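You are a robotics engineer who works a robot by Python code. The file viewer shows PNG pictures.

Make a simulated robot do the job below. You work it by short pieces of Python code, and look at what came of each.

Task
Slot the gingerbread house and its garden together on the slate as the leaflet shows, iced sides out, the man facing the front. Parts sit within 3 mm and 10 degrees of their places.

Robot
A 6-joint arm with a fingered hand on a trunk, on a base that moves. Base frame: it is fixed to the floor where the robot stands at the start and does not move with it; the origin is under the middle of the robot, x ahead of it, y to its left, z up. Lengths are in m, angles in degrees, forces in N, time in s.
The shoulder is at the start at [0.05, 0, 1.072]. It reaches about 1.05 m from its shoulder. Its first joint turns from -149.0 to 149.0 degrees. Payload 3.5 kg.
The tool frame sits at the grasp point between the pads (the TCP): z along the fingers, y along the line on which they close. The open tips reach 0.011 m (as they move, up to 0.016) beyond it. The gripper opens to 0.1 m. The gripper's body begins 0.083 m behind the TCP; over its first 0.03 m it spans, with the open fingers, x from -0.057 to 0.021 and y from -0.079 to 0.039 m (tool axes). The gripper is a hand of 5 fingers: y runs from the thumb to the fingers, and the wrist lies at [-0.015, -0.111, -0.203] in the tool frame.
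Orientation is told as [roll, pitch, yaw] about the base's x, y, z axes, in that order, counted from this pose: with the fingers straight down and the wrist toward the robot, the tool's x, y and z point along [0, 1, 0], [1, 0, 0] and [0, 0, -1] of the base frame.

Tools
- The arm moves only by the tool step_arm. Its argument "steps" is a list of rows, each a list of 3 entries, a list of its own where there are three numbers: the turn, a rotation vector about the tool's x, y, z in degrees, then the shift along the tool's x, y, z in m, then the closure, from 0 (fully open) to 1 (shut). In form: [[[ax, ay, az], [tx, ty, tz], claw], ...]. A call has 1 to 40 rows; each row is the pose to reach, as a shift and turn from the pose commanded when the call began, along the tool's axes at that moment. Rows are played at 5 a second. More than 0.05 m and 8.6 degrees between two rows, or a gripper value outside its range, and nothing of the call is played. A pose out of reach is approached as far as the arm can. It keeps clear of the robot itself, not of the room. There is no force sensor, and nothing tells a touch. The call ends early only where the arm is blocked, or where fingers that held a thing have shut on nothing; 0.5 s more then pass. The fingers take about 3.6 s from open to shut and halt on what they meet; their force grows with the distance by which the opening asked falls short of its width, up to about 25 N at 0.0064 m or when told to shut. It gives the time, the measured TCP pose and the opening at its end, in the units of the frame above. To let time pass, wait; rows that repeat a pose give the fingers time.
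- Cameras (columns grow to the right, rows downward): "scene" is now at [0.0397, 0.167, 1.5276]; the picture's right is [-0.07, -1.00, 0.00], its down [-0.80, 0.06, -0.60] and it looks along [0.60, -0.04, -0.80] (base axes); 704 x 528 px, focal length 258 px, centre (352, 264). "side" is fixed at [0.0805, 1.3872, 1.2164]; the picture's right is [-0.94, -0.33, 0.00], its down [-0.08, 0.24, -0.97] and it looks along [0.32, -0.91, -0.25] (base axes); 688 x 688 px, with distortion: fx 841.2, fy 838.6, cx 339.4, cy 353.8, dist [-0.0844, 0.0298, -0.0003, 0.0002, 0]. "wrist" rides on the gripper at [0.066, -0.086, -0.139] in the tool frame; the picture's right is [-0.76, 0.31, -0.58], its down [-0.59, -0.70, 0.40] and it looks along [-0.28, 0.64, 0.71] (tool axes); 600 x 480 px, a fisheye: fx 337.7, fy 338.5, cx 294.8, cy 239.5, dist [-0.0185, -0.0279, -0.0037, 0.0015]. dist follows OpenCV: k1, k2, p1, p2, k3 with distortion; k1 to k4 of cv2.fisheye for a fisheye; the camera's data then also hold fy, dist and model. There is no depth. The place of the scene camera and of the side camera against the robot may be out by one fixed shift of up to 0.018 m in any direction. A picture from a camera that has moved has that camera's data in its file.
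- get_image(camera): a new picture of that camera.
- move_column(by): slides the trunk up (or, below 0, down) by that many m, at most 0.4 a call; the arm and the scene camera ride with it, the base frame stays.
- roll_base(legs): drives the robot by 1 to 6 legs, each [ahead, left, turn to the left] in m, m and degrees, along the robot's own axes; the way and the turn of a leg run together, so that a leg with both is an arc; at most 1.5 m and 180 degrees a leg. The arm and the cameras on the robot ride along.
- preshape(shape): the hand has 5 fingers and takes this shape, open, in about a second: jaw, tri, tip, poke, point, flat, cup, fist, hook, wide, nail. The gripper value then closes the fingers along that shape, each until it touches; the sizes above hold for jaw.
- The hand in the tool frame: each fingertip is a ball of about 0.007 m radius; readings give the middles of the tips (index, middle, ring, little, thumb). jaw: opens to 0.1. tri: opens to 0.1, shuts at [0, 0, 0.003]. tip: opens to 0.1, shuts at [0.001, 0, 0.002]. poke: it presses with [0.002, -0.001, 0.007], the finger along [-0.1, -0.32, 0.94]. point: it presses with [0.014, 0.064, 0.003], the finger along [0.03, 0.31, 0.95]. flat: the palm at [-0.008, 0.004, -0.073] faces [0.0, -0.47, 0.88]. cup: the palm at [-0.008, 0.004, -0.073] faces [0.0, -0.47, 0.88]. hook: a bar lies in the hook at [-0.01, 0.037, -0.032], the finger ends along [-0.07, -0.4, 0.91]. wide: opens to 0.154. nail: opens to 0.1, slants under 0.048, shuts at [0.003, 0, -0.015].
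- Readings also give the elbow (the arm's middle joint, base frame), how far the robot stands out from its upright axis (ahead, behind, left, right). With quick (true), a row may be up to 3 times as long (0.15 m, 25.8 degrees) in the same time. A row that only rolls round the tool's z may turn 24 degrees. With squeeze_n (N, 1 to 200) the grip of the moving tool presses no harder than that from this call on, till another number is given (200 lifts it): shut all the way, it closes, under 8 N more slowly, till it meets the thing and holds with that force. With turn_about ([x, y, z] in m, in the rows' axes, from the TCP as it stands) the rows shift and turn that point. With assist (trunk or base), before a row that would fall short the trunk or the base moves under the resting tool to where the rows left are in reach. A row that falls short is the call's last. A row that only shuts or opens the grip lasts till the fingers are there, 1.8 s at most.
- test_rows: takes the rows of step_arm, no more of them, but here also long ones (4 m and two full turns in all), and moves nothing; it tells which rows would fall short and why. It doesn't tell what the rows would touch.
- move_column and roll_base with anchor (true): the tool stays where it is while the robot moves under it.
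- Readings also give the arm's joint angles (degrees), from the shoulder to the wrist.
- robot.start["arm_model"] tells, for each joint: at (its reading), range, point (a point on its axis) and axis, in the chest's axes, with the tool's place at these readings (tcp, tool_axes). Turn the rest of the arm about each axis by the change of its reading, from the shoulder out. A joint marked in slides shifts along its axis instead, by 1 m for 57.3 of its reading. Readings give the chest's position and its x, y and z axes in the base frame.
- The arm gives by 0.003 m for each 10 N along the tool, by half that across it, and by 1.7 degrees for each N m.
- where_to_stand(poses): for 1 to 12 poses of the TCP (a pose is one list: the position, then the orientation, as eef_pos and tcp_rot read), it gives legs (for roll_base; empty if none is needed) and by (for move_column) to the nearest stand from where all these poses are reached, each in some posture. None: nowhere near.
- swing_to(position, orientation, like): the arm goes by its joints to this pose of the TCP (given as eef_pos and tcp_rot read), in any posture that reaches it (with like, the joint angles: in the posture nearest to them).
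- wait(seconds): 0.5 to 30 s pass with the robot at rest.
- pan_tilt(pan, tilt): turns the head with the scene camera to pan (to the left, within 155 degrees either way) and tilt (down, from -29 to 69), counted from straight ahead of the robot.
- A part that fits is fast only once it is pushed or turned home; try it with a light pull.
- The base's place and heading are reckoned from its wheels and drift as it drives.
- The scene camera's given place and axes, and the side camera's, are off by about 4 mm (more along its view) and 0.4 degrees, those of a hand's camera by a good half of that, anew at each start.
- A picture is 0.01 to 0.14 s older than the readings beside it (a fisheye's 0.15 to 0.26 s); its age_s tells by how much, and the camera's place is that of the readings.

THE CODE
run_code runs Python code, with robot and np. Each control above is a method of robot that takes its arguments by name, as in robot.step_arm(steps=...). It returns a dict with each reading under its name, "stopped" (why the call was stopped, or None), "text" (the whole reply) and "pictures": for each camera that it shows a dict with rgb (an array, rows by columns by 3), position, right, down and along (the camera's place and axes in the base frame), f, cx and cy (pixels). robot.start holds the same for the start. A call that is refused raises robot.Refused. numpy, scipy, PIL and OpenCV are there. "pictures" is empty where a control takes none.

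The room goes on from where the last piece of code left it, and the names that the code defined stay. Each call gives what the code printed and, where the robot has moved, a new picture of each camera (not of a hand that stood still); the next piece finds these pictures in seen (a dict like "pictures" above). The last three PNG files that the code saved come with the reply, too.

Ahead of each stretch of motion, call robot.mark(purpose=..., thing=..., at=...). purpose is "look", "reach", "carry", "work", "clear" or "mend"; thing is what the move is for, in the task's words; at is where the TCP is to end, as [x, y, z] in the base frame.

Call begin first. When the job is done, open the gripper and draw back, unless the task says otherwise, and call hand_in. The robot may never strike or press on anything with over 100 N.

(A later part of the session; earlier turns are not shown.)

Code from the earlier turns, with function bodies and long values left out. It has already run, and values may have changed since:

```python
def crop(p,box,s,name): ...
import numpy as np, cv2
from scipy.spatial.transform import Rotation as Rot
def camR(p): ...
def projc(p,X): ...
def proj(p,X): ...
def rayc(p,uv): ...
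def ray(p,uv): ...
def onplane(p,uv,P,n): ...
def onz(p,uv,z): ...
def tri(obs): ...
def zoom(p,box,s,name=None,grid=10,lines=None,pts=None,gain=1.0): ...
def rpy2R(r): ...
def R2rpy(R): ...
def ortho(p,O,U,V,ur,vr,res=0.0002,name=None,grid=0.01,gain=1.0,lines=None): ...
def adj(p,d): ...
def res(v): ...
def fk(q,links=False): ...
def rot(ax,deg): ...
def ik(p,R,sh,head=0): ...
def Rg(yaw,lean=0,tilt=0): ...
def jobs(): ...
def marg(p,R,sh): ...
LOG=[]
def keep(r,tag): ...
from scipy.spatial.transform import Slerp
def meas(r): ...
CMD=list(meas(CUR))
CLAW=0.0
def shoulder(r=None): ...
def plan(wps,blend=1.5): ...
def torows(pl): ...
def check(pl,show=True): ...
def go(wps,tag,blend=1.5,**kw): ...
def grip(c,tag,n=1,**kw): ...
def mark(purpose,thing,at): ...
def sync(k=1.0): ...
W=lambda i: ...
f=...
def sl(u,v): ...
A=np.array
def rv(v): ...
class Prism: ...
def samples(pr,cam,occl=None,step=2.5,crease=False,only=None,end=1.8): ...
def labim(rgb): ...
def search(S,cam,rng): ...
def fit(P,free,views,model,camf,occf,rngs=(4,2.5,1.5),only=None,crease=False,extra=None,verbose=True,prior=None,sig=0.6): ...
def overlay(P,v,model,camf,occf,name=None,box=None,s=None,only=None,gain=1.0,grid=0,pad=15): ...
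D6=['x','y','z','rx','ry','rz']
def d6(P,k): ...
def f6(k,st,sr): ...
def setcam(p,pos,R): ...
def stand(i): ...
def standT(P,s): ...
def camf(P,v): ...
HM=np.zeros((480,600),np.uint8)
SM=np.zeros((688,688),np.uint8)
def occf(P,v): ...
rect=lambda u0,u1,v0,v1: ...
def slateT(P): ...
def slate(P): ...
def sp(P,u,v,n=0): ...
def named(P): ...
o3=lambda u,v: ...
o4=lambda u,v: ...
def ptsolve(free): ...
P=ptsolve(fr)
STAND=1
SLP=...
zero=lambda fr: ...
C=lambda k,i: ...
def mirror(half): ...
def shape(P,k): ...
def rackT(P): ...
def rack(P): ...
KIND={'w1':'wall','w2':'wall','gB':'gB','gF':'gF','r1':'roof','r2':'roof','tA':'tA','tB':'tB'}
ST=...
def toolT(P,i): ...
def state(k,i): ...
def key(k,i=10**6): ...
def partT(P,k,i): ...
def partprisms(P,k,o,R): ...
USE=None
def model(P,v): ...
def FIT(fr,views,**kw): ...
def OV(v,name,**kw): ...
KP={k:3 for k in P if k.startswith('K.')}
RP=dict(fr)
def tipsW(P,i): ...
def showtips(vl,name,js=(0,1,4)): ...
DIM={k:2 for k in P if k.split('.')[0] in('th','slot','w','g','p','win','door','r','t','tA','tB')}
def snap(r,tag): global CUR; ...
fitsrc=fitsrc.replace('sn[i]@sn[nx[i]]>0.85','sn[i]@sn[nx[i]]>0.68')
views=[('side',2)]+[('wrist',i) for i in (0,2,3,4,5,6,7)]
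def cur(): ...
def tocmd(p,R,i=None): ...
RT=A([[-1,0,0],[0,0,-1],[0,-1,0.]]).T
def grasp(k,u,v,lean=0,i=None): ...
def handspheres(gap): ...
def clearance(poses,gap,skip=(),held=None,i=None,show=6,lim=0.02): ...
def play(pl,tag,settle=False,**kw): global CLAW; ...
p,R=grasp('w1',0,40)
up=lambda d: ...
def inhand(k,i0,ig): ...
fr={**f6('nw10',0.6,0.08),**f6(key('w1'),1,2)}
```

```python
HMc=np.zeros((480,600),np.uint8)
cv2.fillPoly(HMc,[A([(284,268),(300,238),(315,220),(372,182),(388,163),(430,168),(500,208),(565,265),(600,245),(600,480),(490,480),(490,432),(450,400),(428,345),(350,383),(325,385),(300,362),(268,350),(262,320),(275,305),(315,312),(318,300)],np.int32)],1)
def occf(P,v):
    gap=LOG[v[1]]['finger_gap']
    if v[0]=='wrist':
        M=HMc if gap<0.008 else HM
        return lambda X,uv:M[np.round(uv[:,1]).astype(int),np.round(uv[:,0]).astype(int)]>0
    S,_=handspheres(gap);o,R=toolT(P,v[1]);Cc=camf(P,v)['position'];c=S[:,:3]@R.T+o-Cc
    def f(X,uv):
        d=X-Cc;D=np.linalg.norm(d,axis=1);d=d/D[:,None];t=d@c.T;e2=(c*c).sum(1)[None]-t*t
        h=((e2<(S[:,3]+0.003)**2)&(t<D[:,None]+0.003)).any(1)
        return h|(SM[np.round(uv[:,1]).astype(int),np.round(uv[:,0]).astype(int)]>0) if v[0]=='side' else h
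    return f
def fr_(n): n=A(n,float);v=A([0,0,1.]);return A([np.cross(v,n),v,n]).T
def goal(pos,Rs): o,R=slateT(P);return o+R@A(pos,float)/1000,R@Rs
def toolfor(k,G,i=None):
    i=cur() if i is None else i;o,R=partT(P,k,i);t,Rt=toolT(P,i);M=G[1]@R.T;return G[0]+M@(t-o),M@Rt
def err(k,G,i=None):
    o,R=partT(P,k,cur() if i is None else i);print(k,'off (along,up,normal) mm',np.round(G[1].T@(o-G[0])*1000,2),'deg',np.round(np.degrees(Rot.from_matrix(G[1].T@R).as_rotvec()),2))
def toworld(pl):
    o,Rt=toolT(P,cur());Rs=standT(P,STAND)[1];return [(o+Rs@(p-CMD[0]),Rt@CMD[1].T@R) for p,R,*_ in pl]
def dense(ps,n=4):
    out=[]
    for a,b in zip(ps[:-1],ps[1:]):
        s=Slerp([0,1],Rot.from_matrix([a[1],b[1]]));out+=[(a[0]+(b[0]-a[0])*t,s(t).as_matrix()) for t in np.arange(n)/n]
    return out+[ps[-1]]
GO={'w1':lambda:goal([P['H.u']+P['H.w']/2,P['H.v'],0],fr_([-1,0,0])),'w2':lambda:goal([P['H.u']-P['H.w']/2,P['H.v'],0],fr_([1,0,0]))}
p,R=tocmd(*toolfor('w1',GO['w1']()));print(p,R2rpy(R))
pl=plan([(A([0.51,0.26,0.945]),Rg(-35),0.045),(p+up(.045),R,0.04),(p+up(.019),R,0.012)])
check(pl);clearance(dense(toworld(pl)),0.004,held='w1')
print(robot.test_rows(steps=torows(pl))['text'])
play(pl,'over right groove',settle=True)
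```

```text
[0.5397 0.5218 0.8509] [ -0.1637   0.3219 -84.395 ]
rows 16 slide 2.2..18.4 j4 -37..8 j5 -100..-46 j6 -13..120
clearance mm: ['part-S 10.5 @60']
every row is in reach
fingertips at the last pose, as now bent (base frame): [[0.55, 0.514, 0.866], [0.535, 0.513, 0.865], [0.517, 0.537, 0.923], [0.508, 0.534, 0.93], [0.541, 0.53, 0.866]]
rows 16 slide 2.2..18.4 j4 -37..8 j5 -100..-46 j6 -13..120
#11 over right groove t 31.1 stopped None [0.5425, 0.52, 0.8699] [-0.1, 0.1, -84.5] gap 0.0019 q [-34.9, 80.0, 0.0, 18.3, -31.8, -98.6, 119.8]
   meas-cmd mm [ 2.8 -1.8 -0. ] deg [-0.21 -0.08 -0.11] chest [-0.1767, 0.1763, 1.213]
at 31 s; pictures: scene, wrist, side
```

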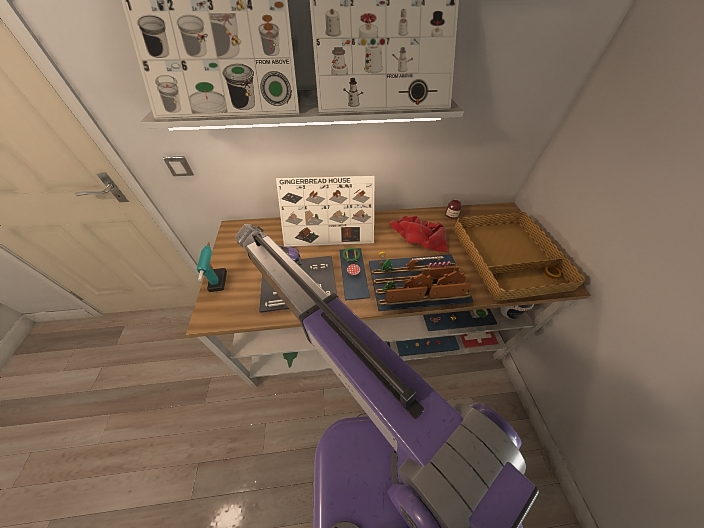

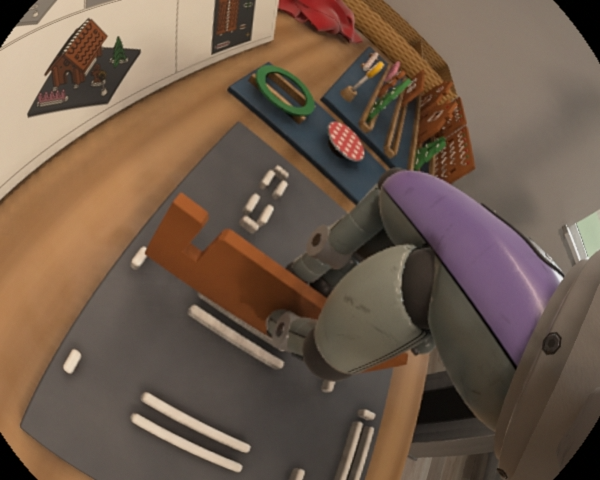

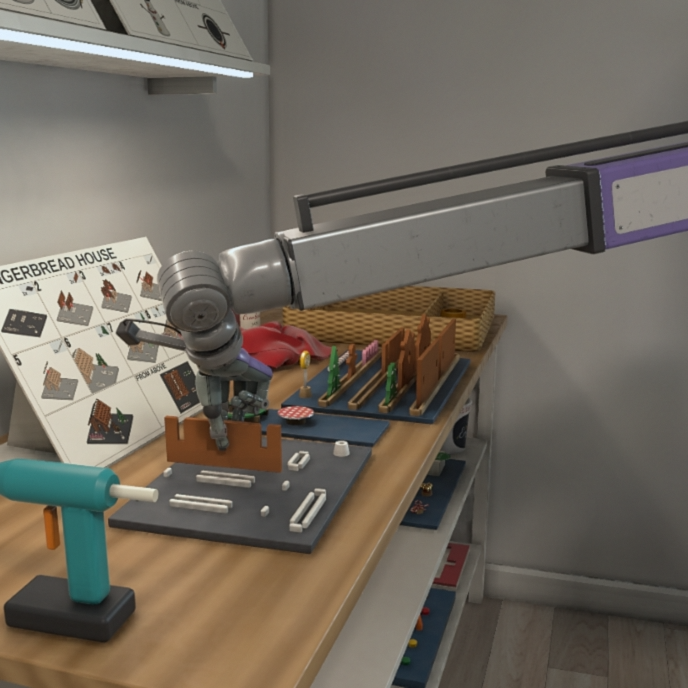

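```python
print(LOG[10]['fingertips'],LOG[11]['fingertips'])
TIPOBS=[(('wrist',7),0,(287.0,270.8)),(('wrist',7),1,(309.5,287.2)),(('wrist',7),4,(273.5,338.8)),(('side',7),4,(380.8,328.2)),(('side',7),0,(357.3,327.7)),(('side',0),4,(507.5,308)),(('side',0),0,(398,298))]
def tipres(P): return np.concatenate([(proj(camf(P,v),tipsW(P,v[1])[j])[0]-uv)/1.0 for v,j,uv in TIPOBS])
def NW(ii,st=0.7,sr=0.09):
    fr={}
    for i in ii: fr.update(f6('nw%d'%i,st,sr))
    return fr
FIT(NW([11],3,0.1),[('wrist',11)],only=['S'],rngs=(6,4,2))
views=[('side',2),('side',10),('side',11)]+[('wrist',i) for i in (0,2,3,4,5,7,8,10,11)]
fr={**SLP,**KP,**RP,**DIM,**f6('side',12,0.5),**f6('he',1.5,0.25),'st0.x':5,'st0.y':5,'st0.rz':0.5,**NW([0,2,7,8,10,11]),**NW([3,4,5],5,0.3),**f6(key('w1'),1,2)}
del fr['S.w'];P['S.w']=300.
FIT(fr,views,rngs=(4,3,2,1.5),crease=0.3,extra=tipres)
err('w1',GO['w1']())
OV(('wrist',11),'a.png',box=(10,110,440,480),s=3);OV(('side',11),'b.png',box=(140,390,340,530))
zoom(W(11),(320,30,490,190),7,'c.png',grid=0,gain=1.4)
```

```text
[[0.0075, 0.0073, 0.002], [-0.008, 0.0066, 0.0028], [-0.0224, -0.0196, -0.0557], [-0.0321, -0.0173, -0.0615], [0.0005, -0.0087, 0.0017]] [[0.009, 0.007, 0.0016], [-0.0085, 0.0068, 0.0033], [-0.0224, -0.0196, -0.0557], [-0.0321, -0.0173, -0.0615], [-0.0005, -0.0099, 0.0019]]
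{('wrist', 11): (803, 0.38)}
nw11.x=3.04(0.19)  nw11.y=-0.48(0.14)  nw11.z=-1.79(0.17)  nw11.rx=-0.31(0.04)  nw11.ry=0.22(0.05)  nw11.rz=0.06(0.02)
{('side', 2): (1495, 0.21), ('side', 10): (1576, 0.22), ('side', 11): (1596, 0.23), ('wrist', 0): (671, 0.2), ('wrist', 2): (123, 0.16), ('wrist', 3): (997, 0.19), ('wrist', 4): (1175, 0.19), ('wrist', 5): (1225, 0.22), ('wrist', 7): (2329, 0.22), ('wrist', 8): (2158, 0.24), ('wrist', 10): (2283, 0.22), ('wrist', 11): (1716, 0.33)}
S.x=512.97(0.55)  S.y=503.22(0.45)  S.z=810.90(0.54)  S.yaw=5.30(0.08)  S.d=239.53(0.10)  S.t=10.82(0.08)  rw=5.48(0.03)  rh=8.74(0.06)  rg=14.16(0.03)  sl=12.73(0.10)  H.u=-54.82(0.06)  H.v=30.14(0.06)  H.w=76.00(0.05)  H.s=157.38(0.14)  H.l=70.43(0.20)  T.o=16.65(0.13)  T.u=90.12(0.09)  T.v=60.34(0.06)  T.s=67.06(0.18)  T.l=16.99(0.25)  M.u=65.48(0.11)  M.v=-39.64(0.07)  M.s=45.15(0.21)  M.l=35.56(0.45)  F.u=-74.68(0.11)  F.v=-94.85(0.07)  F.s=97.36(0.20)  F.l=78.03(0.45)  K.x=491.44(0.56)  K.y=6.00(0.48)  K.z=808.98(0.54)  K.yaw=2.60(0.09)  K.w=379.15(0.36)  K.d=249.23(0.18)  K.t=8.46(0.11)  K.v0=-94.61(0.09)  K.dv=50.10(0.04)  K.g=14.26(0.05)  K.h=10.57(0.10)  K.l=358.60(0.48)  K.s=367.02(0.36)  w1@0.x=-0.43(0.18)  w1@0.z=0.20(0.17)  w1@0.rx=-0.16(0.18)  w1@0.ry=-0.01(0.06)  w2@0.x=0.92(0.23)  w2@0.z=0.16(0.18)  w2@0.rx=-0.16(0.19)  w2@0.ry=-0.01(0.05)  gB@0.x=0.42(0.22)  gB@0.z=-0.02(0.08)  gB@0.rx=0.01(0.07)  gB@0.ry=-0.00(0.05)  gF@0.x=4.08(0.39)  gF@0.z=0.10(0.18)  gF@0.rx=-0.07(0.13)  gF@0.ry=-0.05(0.12)  r1@0.x=-0.21(0.41)  r1@0.z=-0.13(0.06)  r1@0.rx=0.21(0.05)  r1@0.ry=-0.15(0.05)  r2@0.x=-2.47(1.03)  r2@0.z=0.62(0.34)  r2@0.rx=-0.11(0.30)  r2@0.ry=0.30(0.17)  tA@0.x=0.31(0.18)  tA@0.z=-0.12(0.10)  tA@0.rx=0.34(0.12)  tA@0.ry=-0.26(0.13)  tB@0.x=0.13(0.17)  tB@0.z=0.04(0.14)  tB@0.rx=0.18(0.14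)  tB@0.ry=-0.04(0.19)  th=6.88(0.03)  slot=8.56(0.07)  w.L=149.40(0.16)  w.H=59.87(0.14)  w.s=107.78(0.16)  w.d=29.94(0.20)  g.L=111.67(0.37)  g.H=99.36(0.20)  g.a=40.27(0.20)  g.s=76.59(0.55)  g.d=29.80(1.21)  p.s=40.07(0.14)  p.w=9.22(0.22)  p.h=12.15(0.16)  win.v=49.85(0.57)  win.r=13.24(0.60)  door.w=25.28(1.81)  door.h=35.57(1.97)  r.L=148.71(0.76)  r.H=84.02(0.20)  r.s=107.53(1.43)  r.w=9.77(1.42)  r.v=45.50(0.97)  r.h=11.13(1.50)  t.slot=8.50(0.09)  t.u0=30.40(0.11)  t.v0=9.09(0.42)  t.u1=16.22(0.38)  t.v1=28.66(0.20)  t.u2=23.56(0.09)  t.u3=11.71(0.21)  t.v2=50.56(0.17)  t.u4=17.71(0.07)  tB.d=35.47(0.26)  tB.H=85.94(0.20)  tA.H=67.13(0.27)  tA.u=9.34(0.12)  tA.d=33.52(0.49)  side.x=-1.31(1.76)  side.y=1.04(0.93)  side.z=11.71(0.72)  side.rx=-0.01(0.02)  side.ry=0.18(0.02)  side.rz=0.40(0.08)  he.x=-0.96(0.32)  he.y=-0.31(0.34)  he.z=0.14(0.52)  he.rx=0.20(0.06)  he.ry=-0.02(0.05)  he.rz=-0.11(0.07)  st0.x=-4.48(1.03)  st0.y=5.06(1.03)  st0.rz=0.27(0.10)  nw0.x=-0.09(0.69)  nw0.y=0.10(0.69)  nw0.z=0.15(0.48)  nw0.rx=0.05(0.06)  nw0.ry=-0.15(0.06)  nw0.rz=0.01(0.09)  nw2.x=-0.11(0.66)  nw2.y=-0.19(0.62)  nw2.z=-0.02(0.64)  nw2.rx=-0.02(0.08)  nw2.ry=0.00(0.06)  nw2.rz=-0.04(0.07)  nw7.x=-0.45(0.39)  nw7.y=-0.76(0.36)  nw7.z=0.35(0.33)  nw7.rx=-0.02(0.04)  nw7.ry=0.01(0.05)  nw7.rz=-0.02(0.04)  nw8.x=0.34(0.39)  nw8.y=1.07(0.35)  nw8.z=0.07(0.33)  nw8.rx=0.07(0.04)  nw8.ry=0.00(0.04)  nw8.rz=-0.07(0.04)  nw10.x=-0.23(0.40)  nw10.y=-0.21(0.36)  nw10.z=-0.48(0.34)  nw10.rx=0.02(0.04)  nw10.ry=0.17(0.05)  nw10.rz=-0.00(0.04)  nw11.x=0.75(0.57)  nw11.y=-0.24(0.46)  nw11.z=-0.15(0.35)  nw11.rx=-0.06(0.05)  nw11.ry=0.11(0.05)  nw11.rz=0.10(0.04)  nw3.x=-2.21(0.75)  nw3.y=0.10(0.47)  nw3.z=-0.88(0.55)  nw3.rx=0.11(0.06)  nw3.ry=-0.04(0.09)  nw3.rz=0.03(0.05)  nw4.x=-6.24(0.57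)  nw4.y=4.51(0.44)  nw4.z=0.26(0.36)  nw4.rx=0.17(0.05)  nw4.ry=0.09(0.07)  nw4.rz=0.22(0.05)  nw5.x=-0.94(0.45)  nw5.y=4.58(0.41)  nw5.z=0.26(0.36)  nw5.rx=0.14(0.05)  nw5.ry=-0.01(0.07)  nw5.rz=0.15(0.04)  w1@10.x=-0.79(0.35)  w1@10.y=1.53(0.47)  w1@10.z=1.08(0.33)  w1@10.rx=-0.34(0.13)  w1@10.ry=0.20(0.12)  w1@10.rz=0.08(0.10)
w1 off (along,up,normal) mm [-2.65 20.3  -1.79] deg [-0.27  0.49 -0.09]
at 31 s; pictures: a.png, b.png, c.png
```

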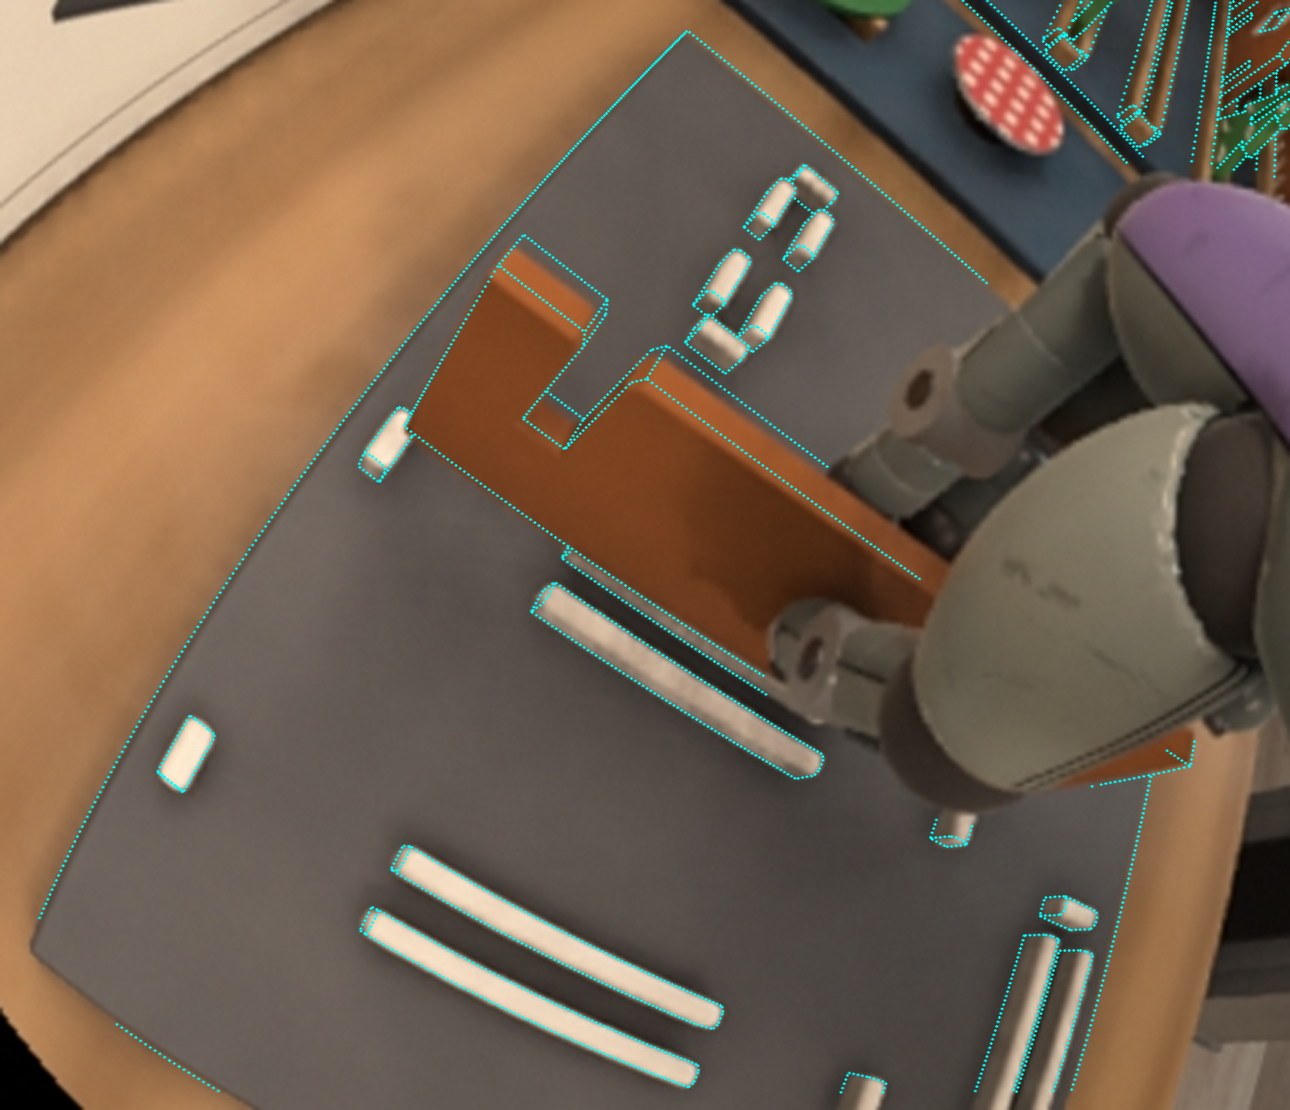

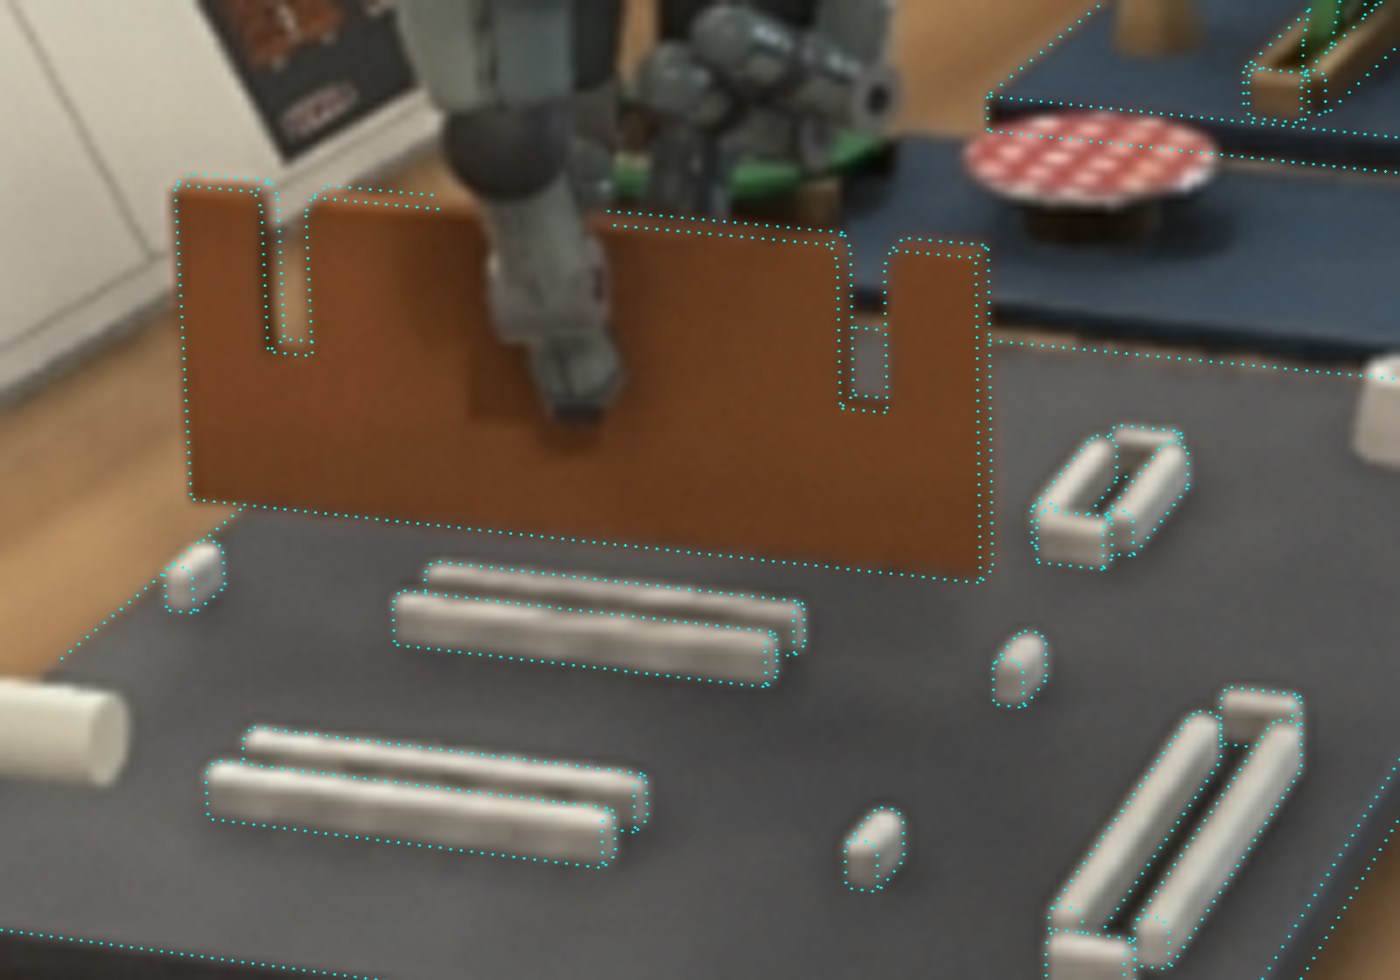

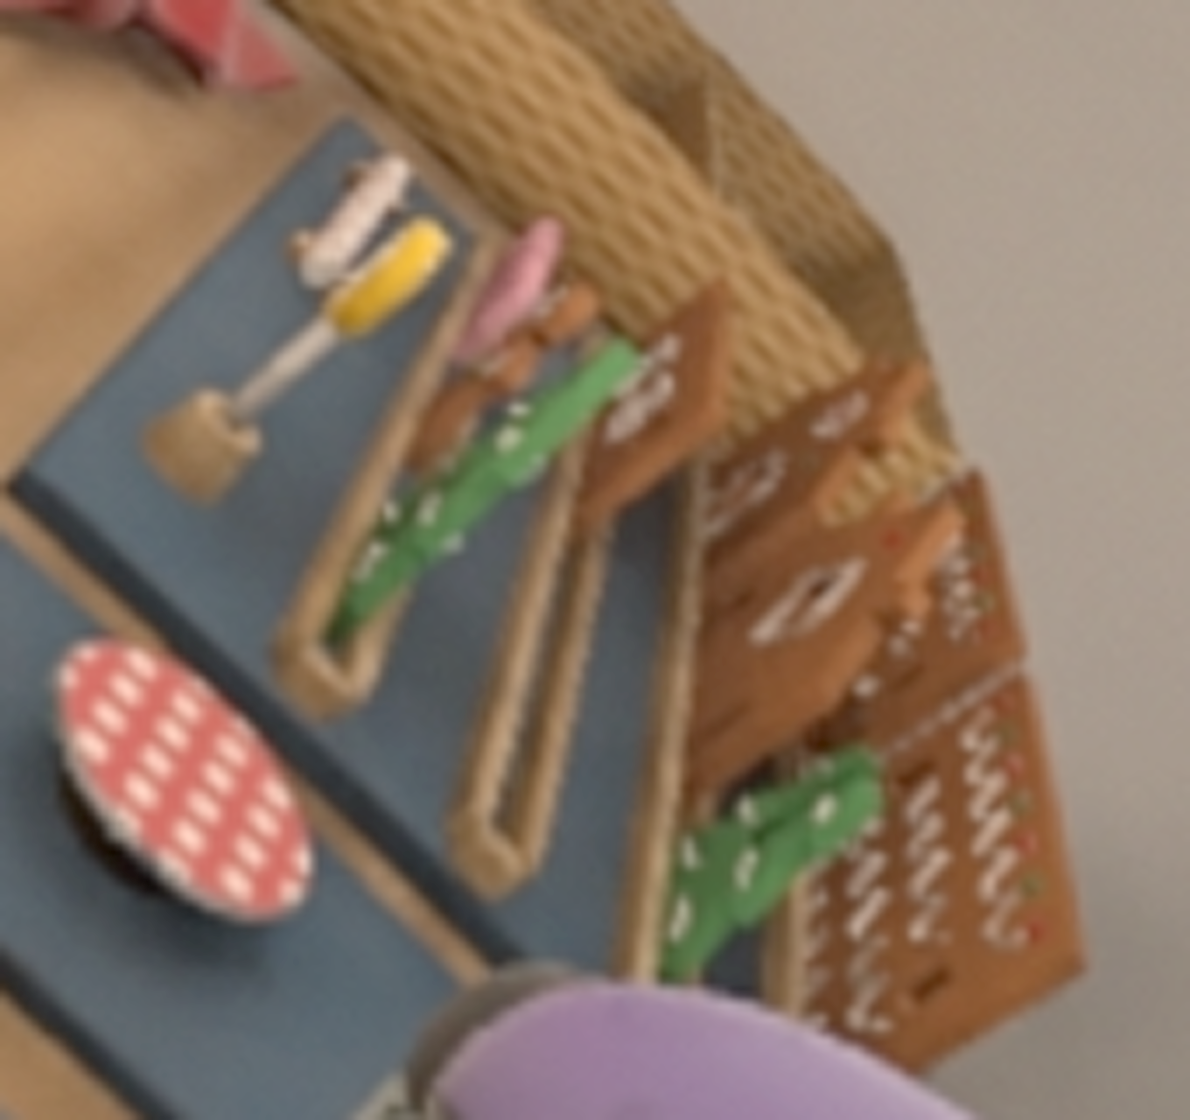

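```python
def restate(k,i=None):
    i=cur() if i is None else i
    if state(k,i)[0]!=i: inhand(k,i,i)
restate('w1')
FIT(f6(key('w1'),1.5,3),[('wrist',11),('side',11)],only=['w1'],rngs=(6,5,4,3,2),crease=0.5)
fr.update(f6(key('w1'),1.5,3))
FIT(fr,views,rngs=(4,3,2,1.5),crease=0.3,extra=tipres,verbose='s')
print({k:round(P[k],2) for k in fr if k[:2] in('he','si','S.') or k[:3] in('nw1','nw7','nw8') or k[:4]=='w1@1'})
def hp(k,i=None):
    i=cur() if i is None else i;o,R=partT(P,k,i);t,Rt=toolT(P,i);print(k,i,'TCP in part mm',np.round(R.T@(t-o)*1000,2),'part turn in hand',np.round(np.degrees(Rot.from_matrix(RT@Rt.T@R).as_rotvec()),2))
hp('w1',10);hp('w1',11)
err('w1',GO['w1']())
OV(('wrist',11),'a.png',box=(10,110,440,480),s=3);OV(('side',11),'b.png',box=(140,390,340,530))
```

```text
{('wrist', 11): (233, 0.2), ('side', 11): (194, 0.27)}
w1@11.x=-0.10(0.08)  w1@11.y=0.02(0.10)  w1@11.z=-0.55(0.08)  w1@11.rx=1.58(0.07)  w1@11.ry=1.16(0.07)  w1@11.rz=0.05(0.09)
{('side', 2): (1495, 0.21), ('side', 10): (1563, 0.21), ('side', 11): (1601, 0.21), ('wrist', 0): (666, 0.2), ('wrist', 2): (120, 0.18), ('wrist', 3): (999, 0.19), ('wrist', 4): (1172, 0.19), ('wrist', 5): (1226, 0.23), ('wrist', 7): (2321, 0.22), ('wrist', 8): (2150, 0.24), ('wrist', 10): (2281, 0.22), ('wrist', 11): (1807, 0.3)}
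{'S.x': 513.1, 'S.y': 503.52, 'S.z': 811.43, 'S.yaw': 5.26, 'S.d': 239.47, 'S.t': 10.85, 'side.x': -0.46, 'side.y': 1.87, 'side.z': 12.67, 'side.rx': 0.01, 'side.ry': 0.2, 'side.rz': 0.35, 'he.x': -0.88, 'he.y': -0.52, 'he.z': -0.49, 'he.rx': 0.18, 'he.ry': -0.03, 'he.rz': -0.06, 'nw7.x': -0.38, 'nw7.y': -0.76, 'nw7.z': 0.25, 'nw7.rx': -0.03, 'nw7.ry': 0.01, 'nw7.rz': -0.02, 'nw8.x': 0.4, 'nw8.y': 1.11, 'nw8.z': -0.05, 'nw8.rx': 0.05, 'nw8.ry': -0.01, 'nw8.rz': -0.07, 'nw10.x': -0.17, 'nw10.y': -0.22, 'nw10.z': -0.57, 'nw10.rx': 0.01, 'nw10.ry': 0.16, 'nw10.rz': -0.01, 'nw11.x': 0.45, 'nw11.y': -0.31, 'nw11.z': -0.13, 'nw11.rx': -0.06, 'nw11.ry': 0.07, 'nw11.rz': 0.1, 'w1@10.x': -1.01, 'w1@10.y': 1.6, 'w1@10.z': 1.21, 'w1@10.rx': -0.25, 'w1@10.ry': -0.38, 'w1@10.rz': 0.1, 'w1@11.x': -0.5, 'w1@11.y': 0.61, 'w1@11.z': -0.19, 'w1@11.rx': 1.6, 'w1@11.ry': 1.1, 'w1@11.rz': 0.03}
w1 10 TCP in part mm [ 2.67 37.64 -0.99] part turn in hand [-0.08 -0.45 -0.28]
w1 11 TCP in part mm [ 2.99 37.07 -1.57] part turn in hand [ 1.44  1.22 -0.29]
w1 off (along,up,normal) mm [-2.78 20.36 -2.27] deg [ 1.33  1.63 -0.11]
at 31 s; pictures: a.png, b.png
```

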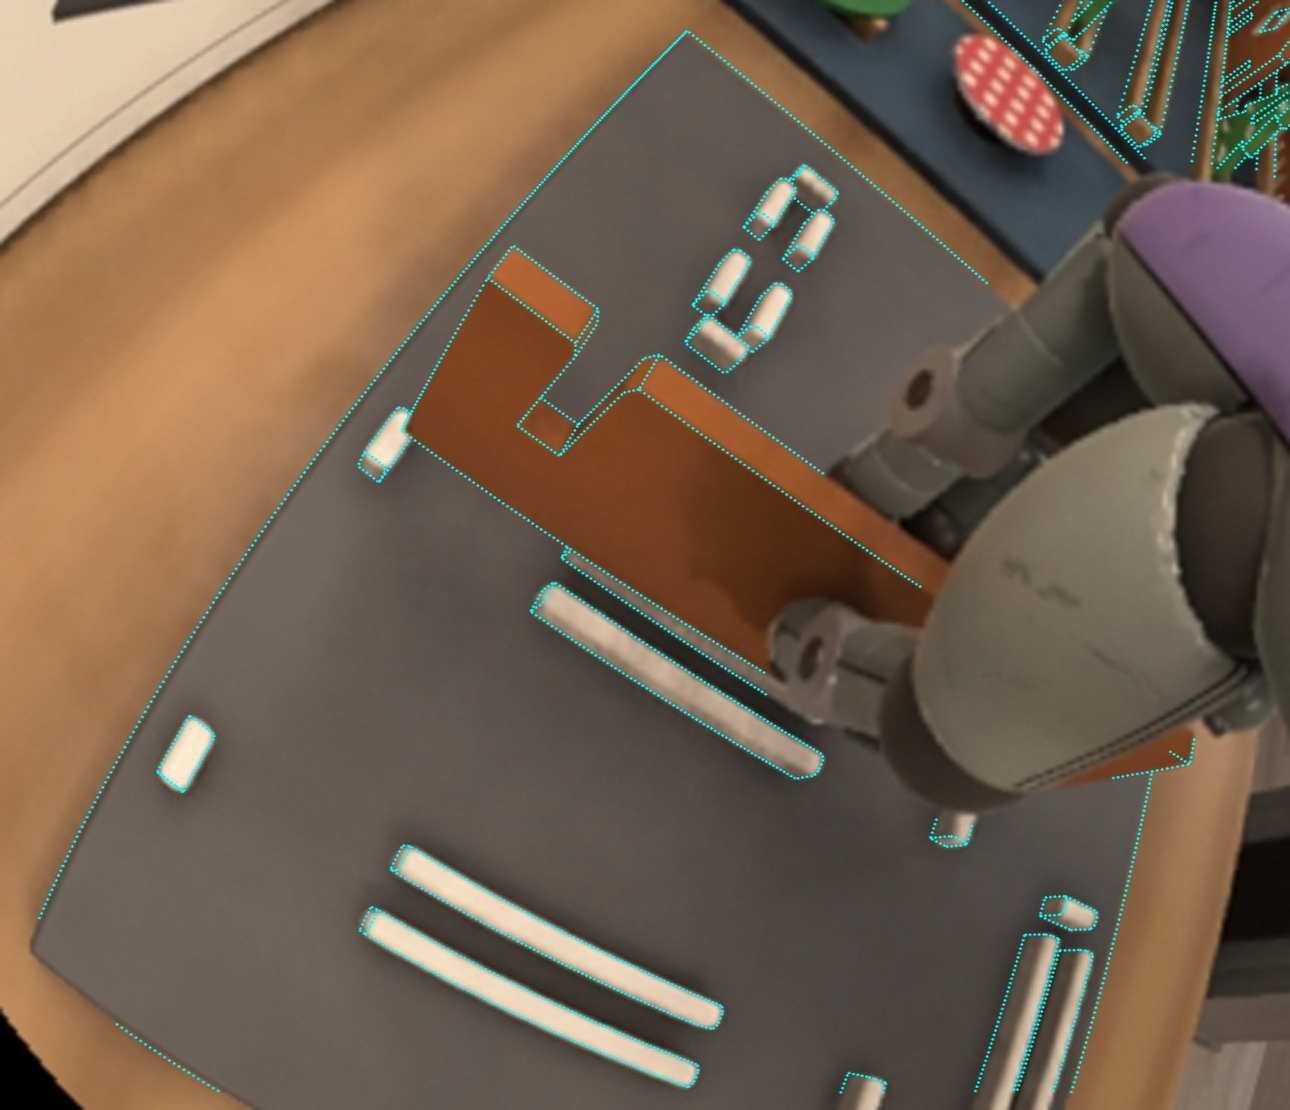

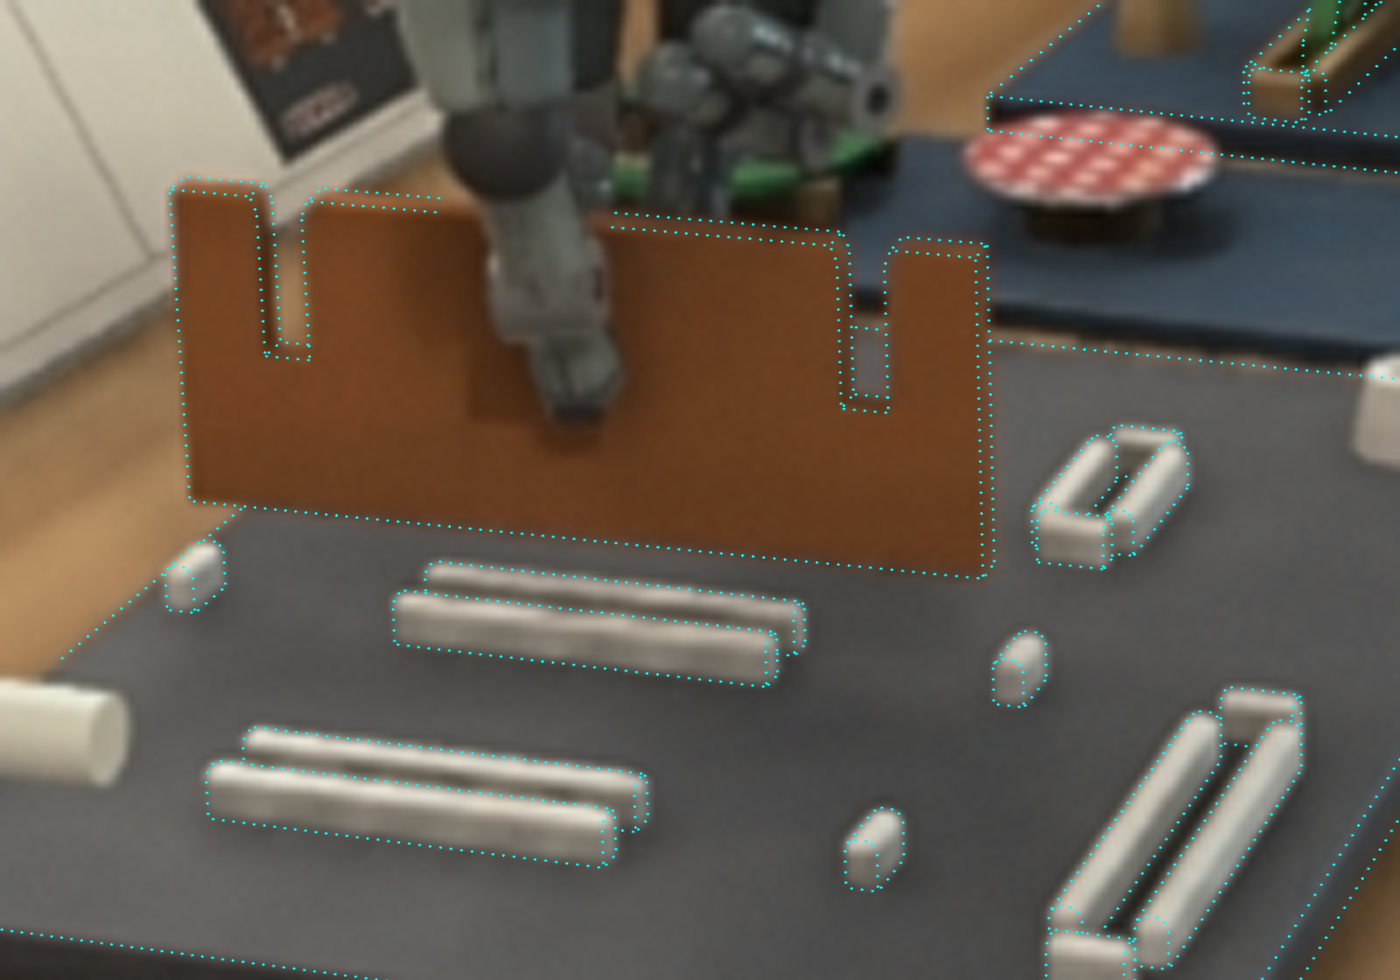

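```python
_camf0=camf
def camf(P,v):
    q=_camf0(P,v)
    if v[0]=='wrist':
        s=1+P.get('he.f',0.)/100;q['f']=q['f']*s;q['fy']=q['fy']*s*(1+P.get('he.a',0.)/100);q['cx']=q['cx']+P.get('he.cx',0.);q['cy']=q['cy']+P.get('he.cy',0.);q['dist']=q['dist']+A([P.get('he.k',0.)/100,0,0,0])
    return q
INT={'he.f':0.5,'he.a':0.2,'he.cx':2,'he.cy':2,'he.k':0.5}
fr.update(INT)
sd_=FIT(fr,views,rngs=(3,2,1.5),crease=0.3,extra=tipres,verbose='s')
print({k:(round(P[k],2),round(float(sd_[k]),2)) for k in fr if k[:2] in('he','si','S.') or k[:3] in('nw1','nw7','nw8')})
err('w1',GO['w1']());hp('w1',10);hp('w1',11)
p,R=tocmd(*toolfor('w1',GO['w1']()))
go([(p+up(.011),R,0.006)],'w1 aligned',settle=True)
def track(k,extra_free={},use=None,rngs=(4,3,2,1.5),views=None,st=1.0,sr=1.5,show=True):
    """fit this view's hand pose on the fixed things, and the part's pose on its own edges"""
    global USE
    i=cur()
    if state(k,i)[1]=='hand': restate(k)
    USE=use or ['S']+[q for q in KIND if state(q,i)[1]!='rack']
    vs=views or [('wrist',i),('side',i)]
    try:
        FIT(NW([i],1.2,0.1),[('wrist',i)],only=[u for u in USE if u!=k],rngs=(5,3,2),crease=0.3,verbose=False)
        s=FIT({**NW([i],1.0,0.1),**f6(key(k),st,sr),**extra_free},vs,rngs=rngs,crease=0.4,verbose='s')
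    finally: USE=None
    print('   sd',np.round([s[key(k)+'.'+a] for a in D6],2),'nw',np.round([P['nw%d.%s'%(i,a)] for a in D6],2))
    hp(k);err(k,GO[k]())
    if show: OV(('wrist',i),'a.png',only=[k],pad=40);OV(('side',i),'b.png',only=[k],pad=25)
track('w1')
```

```text
{('side', 2): (1494, 0.21), ('side', 10): (1570, 0.21), ('side', 11): (1599, 0.2), ('wrist', 0): (666, 0.2), ('wrist', 2): (120, 0.17), ('wrist', 3): (997, 0.19), ('wrist', 4): (1172, 0.19), ('wrist', 5): (1227, 0.22), ('wrist', 7): (2320, 0.23), ('wrist', 8): (2159, 0.24), ('wrist', 10): (2286, 0.22), ('wrist', 11): (1811, 0.3)}
{'S.x': (513.21, 0.55), 'S.y': (503.54, 0.44), 'S.z': (811.59, 0.52), 'S.yaw': (5.25, 0.08), 'S.d': (239.49, 0.11), 'S.t': (10.82, 0.08), 'side.x': (-0.15, 1.75), 'side.y': (2.12, 0.92), 'side.z': (12.96, 0.71), 'side.rx': (0.01, 0.02), 'side.ry': (0.2, 0.02), 'side.rz': (0.33, 0.08), 'he.x': (-0.95, 0.32), 'he.y': (-0.51, 0.34), 'he.z': (-0.7, 0.52), 'he.rx': (0.27, 0.07), 'he.ry': (-0.1, 0.07), 'he.rz': (-0.02, 0.07), 'nw7.x': (-0.38, 0.39), 'nw7.y': (-0.74, 0.36), 'nw7.z': (0.21, 0.33), 'nw7.rx': (-0.03, 0.04), 'nw7.ry': (0.01, 0.05), 'nw7.rz': (-0.04, 0.04), 'nw8.x': (0.44, 0.39), 'nw8.y': (1.16, 0.36), 'nw8.z': (-0.07, 0.33), 'nw8.rx': (0.05, 0.04), 'nw8.ry': (-0.01, 0.04), 'nw8.rz': (-0.08, 0.04), 'nw10.x': (-0.2, 0.39), 'nw10.y': (-0.21, 0.36), 'nw10.z': (-0.64, 0.34), 'nw10.rx': (0.01, 0.04), 'nw10.ry': (0.16, 0.05), 'nw10.rz': (-0.03, 0.04), 'nw11.x': (0.41, 0.57), 'nw11.y': (-0.42, 0.46), 'nw11.z': (-0.05, 0.36), 'nw11.rx': (-0.04, 0.05), 'nw11.ry': (0.07, 0.05), 'nw11.rz': (0.14, 0.04), 'he.f': (0.02, 0.08), 'he.a': (0.1, 0.04), 'he.cx': (-0.56, 0.32), 'he.cy': (-0.46, 0.26), 'he.k': (-0.1, 0.05)}
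w1 off (along,up,normal) mm [-2.8  20.39 -2.25] deg [ 1.36  1.67 -0.14]
w1 10 TCP in part mm [ 2.79 37.54 -1.09] part turn in hand [-0.   -0.49 -0.24]
w1 11 TCP in part mm [ 3.09 36.94 -1.66] part turn in hand [ 1.48  1.21 -0.3 ]
rows 4 slide 18.3..18.3 j4 -31..-30 j5 -99..-99 j6 120..122
#12 w1 aligned t 32.7 stopped None [0.5382, 0.5211, 0.8588] [-0.2, 1.2, -86.1] gap 0.0019 q [-34.8, 79.4, 0.0, 18.3, -30.2, -98.5, 121.6]
   meas-cmd mm [ 1.4 -1.9 -1.7] deg [-0.47 -0.15 -0.04] chest [-0.1767, 0.1763, 1.213]
{('wrist', 12): (1036, 0.27), ('side', 12): (715, 0.19)}
   sd [0.08 0.12 0.08 0.08 0.08 0.1 ] nw [ 0.63  1.27  0.37 -0.18  0.15  0.05]
w1 12 TCP in part mm [ 3.04 37.02 -1.73] part turn in hand [ 1.25  1.13 -0.27]
w1 off (along,up,normal) mm [ 1.23 10.14 -0.09] deg [ 0.09 -0.2   0.09]
at 33 s; pictures: scene, wrist, side, a.png, b.png
```

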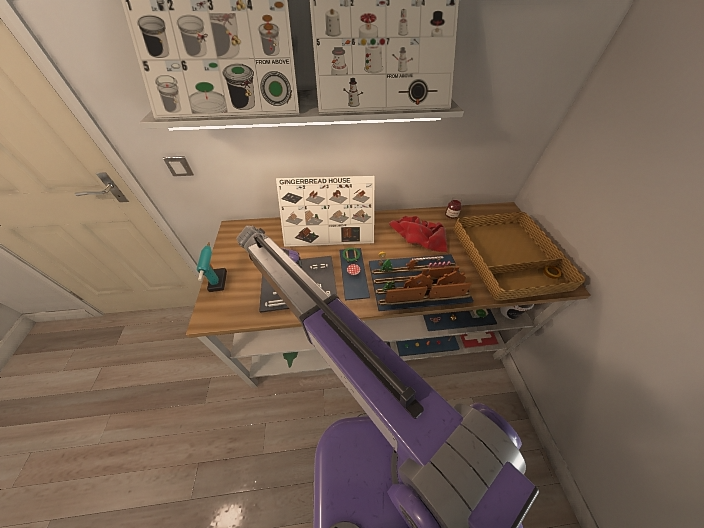

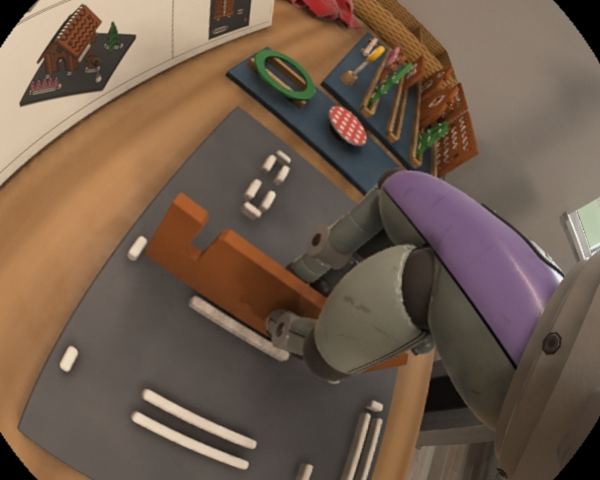

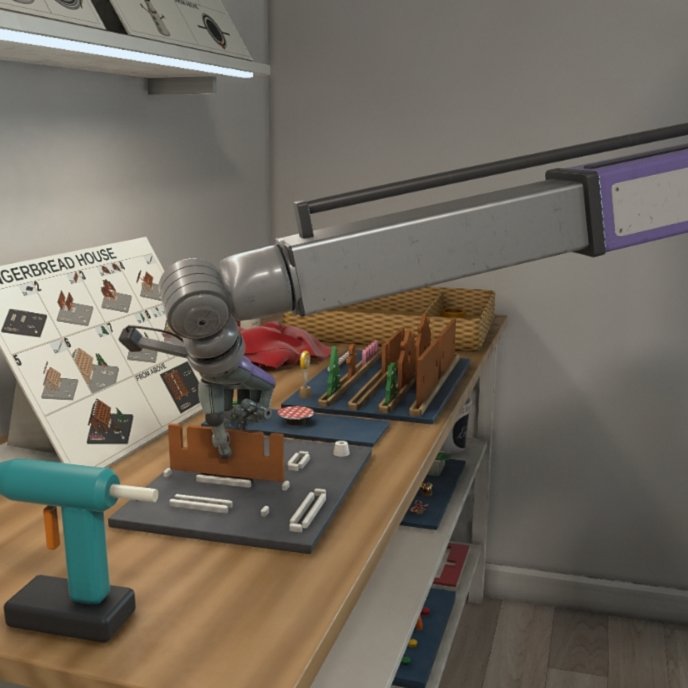

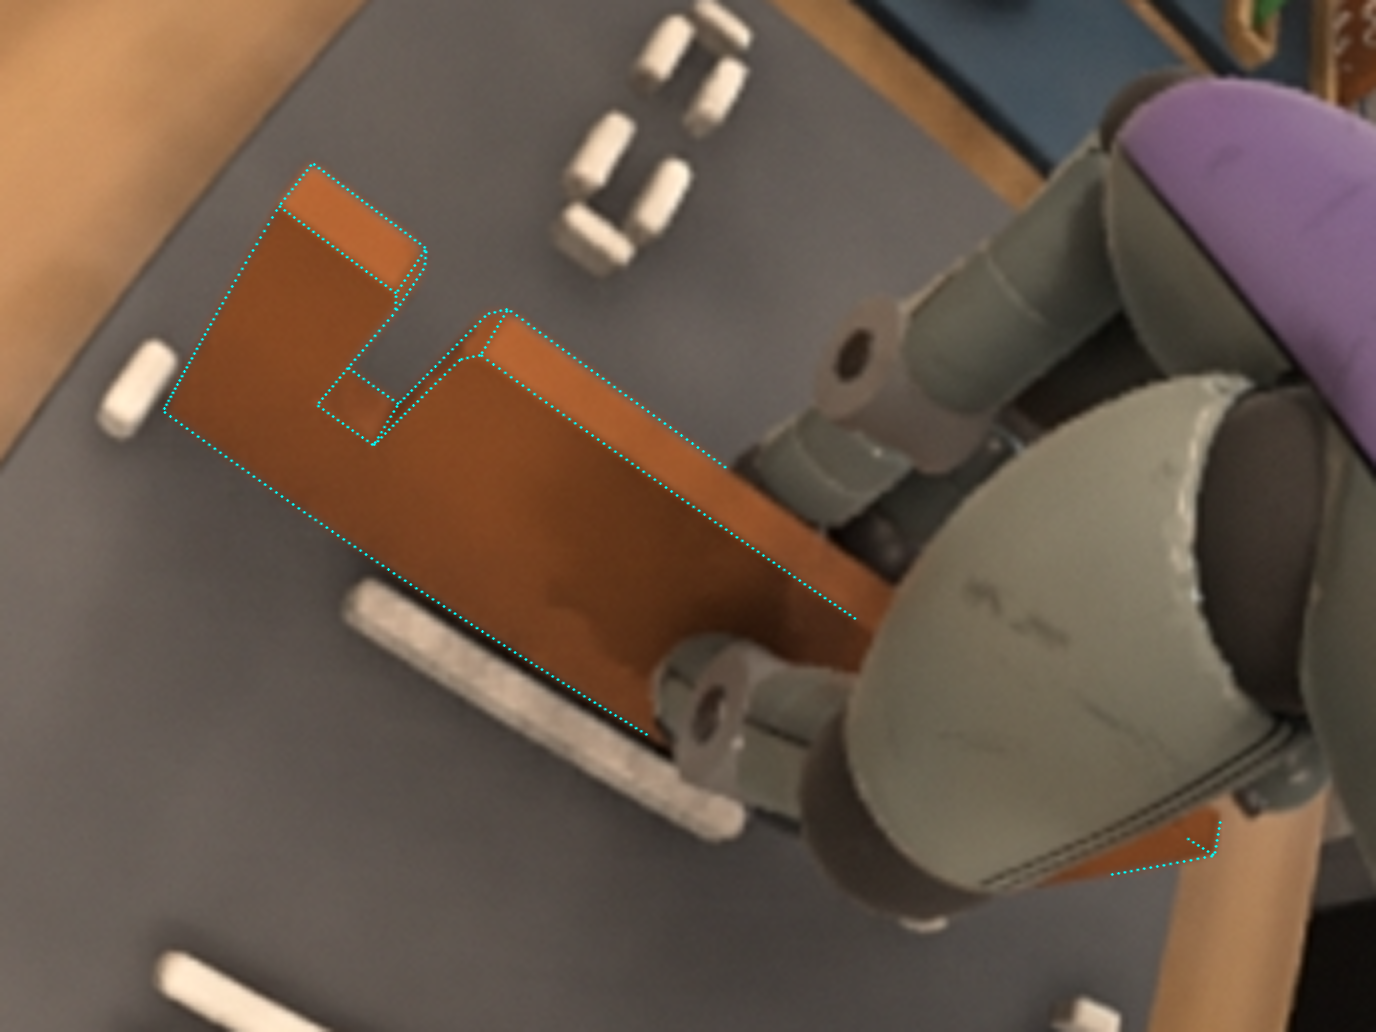

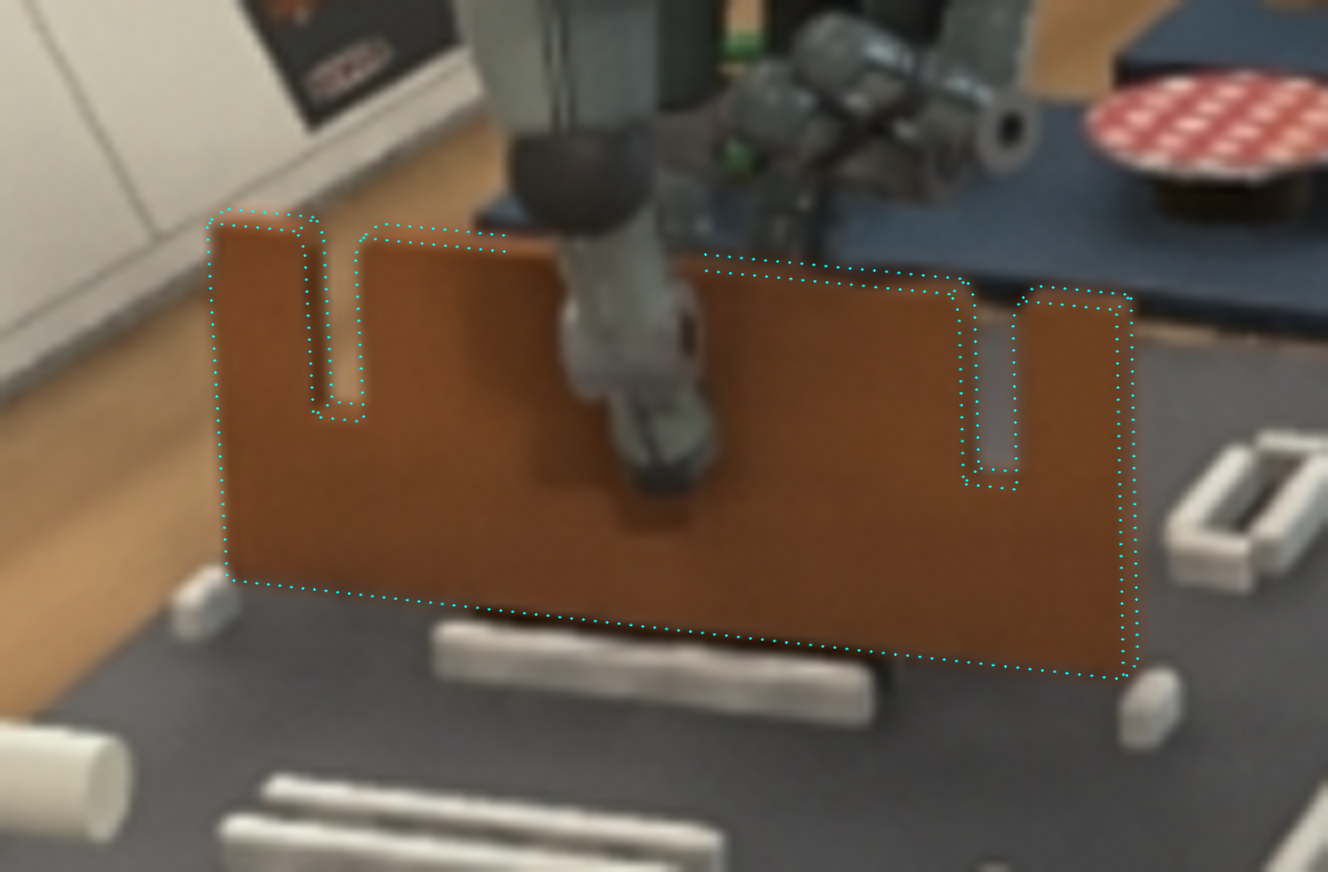

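```python
p,R=tocmd(*toolfor('w1',GO['w1']()))
p[:2]=CMD[0][:2]+0.8*(p[:2]-CMD[0][:2])
go([(p+up(.009),R,0.002),(p+up(-.0005),R,0.003)],'w1 in',blend=1.0,settle=True)
track('w1')
```

```text
rows 5 slide 18.3..18.4 j4 -30..-30 j5 -98..-98 j6 122..122
#13 w1 in t 34.5 stopped None [0.5404, 0.5228, 0.8494] [-0.2, 1.2, -86.1] gap 0.0019 q [-34.8, 78.7, 0.0, 18.5, -30.2, -97.9, 121.9]
   meas-cmd mm [ 2.6 -0.3 -0.5] deg [-0.57 -0.07 -0.24] chest [-0.1769, 0.1762, 1.213]
{('wrist', 13): (998, 0.28), ('side', 13): (688, 0.2)}
   sd [0.09 0.13 0.1  0.1  0.08 0.1 ] nw [-0.47  0.17 -1.6  -0.23  0.08 -0.08]
w1 13 TCP in part mm [ 3.22 36.93 -1.63] part turn in hand [ 1.62  1.34 -0.68]
w1 off (along,up,normal) mm [-0.73  0.46  0.04] deg [ 0.48  0.01 -0.34]
at 35 s; pictures: scene, wrist, side, a.png, b.png
```

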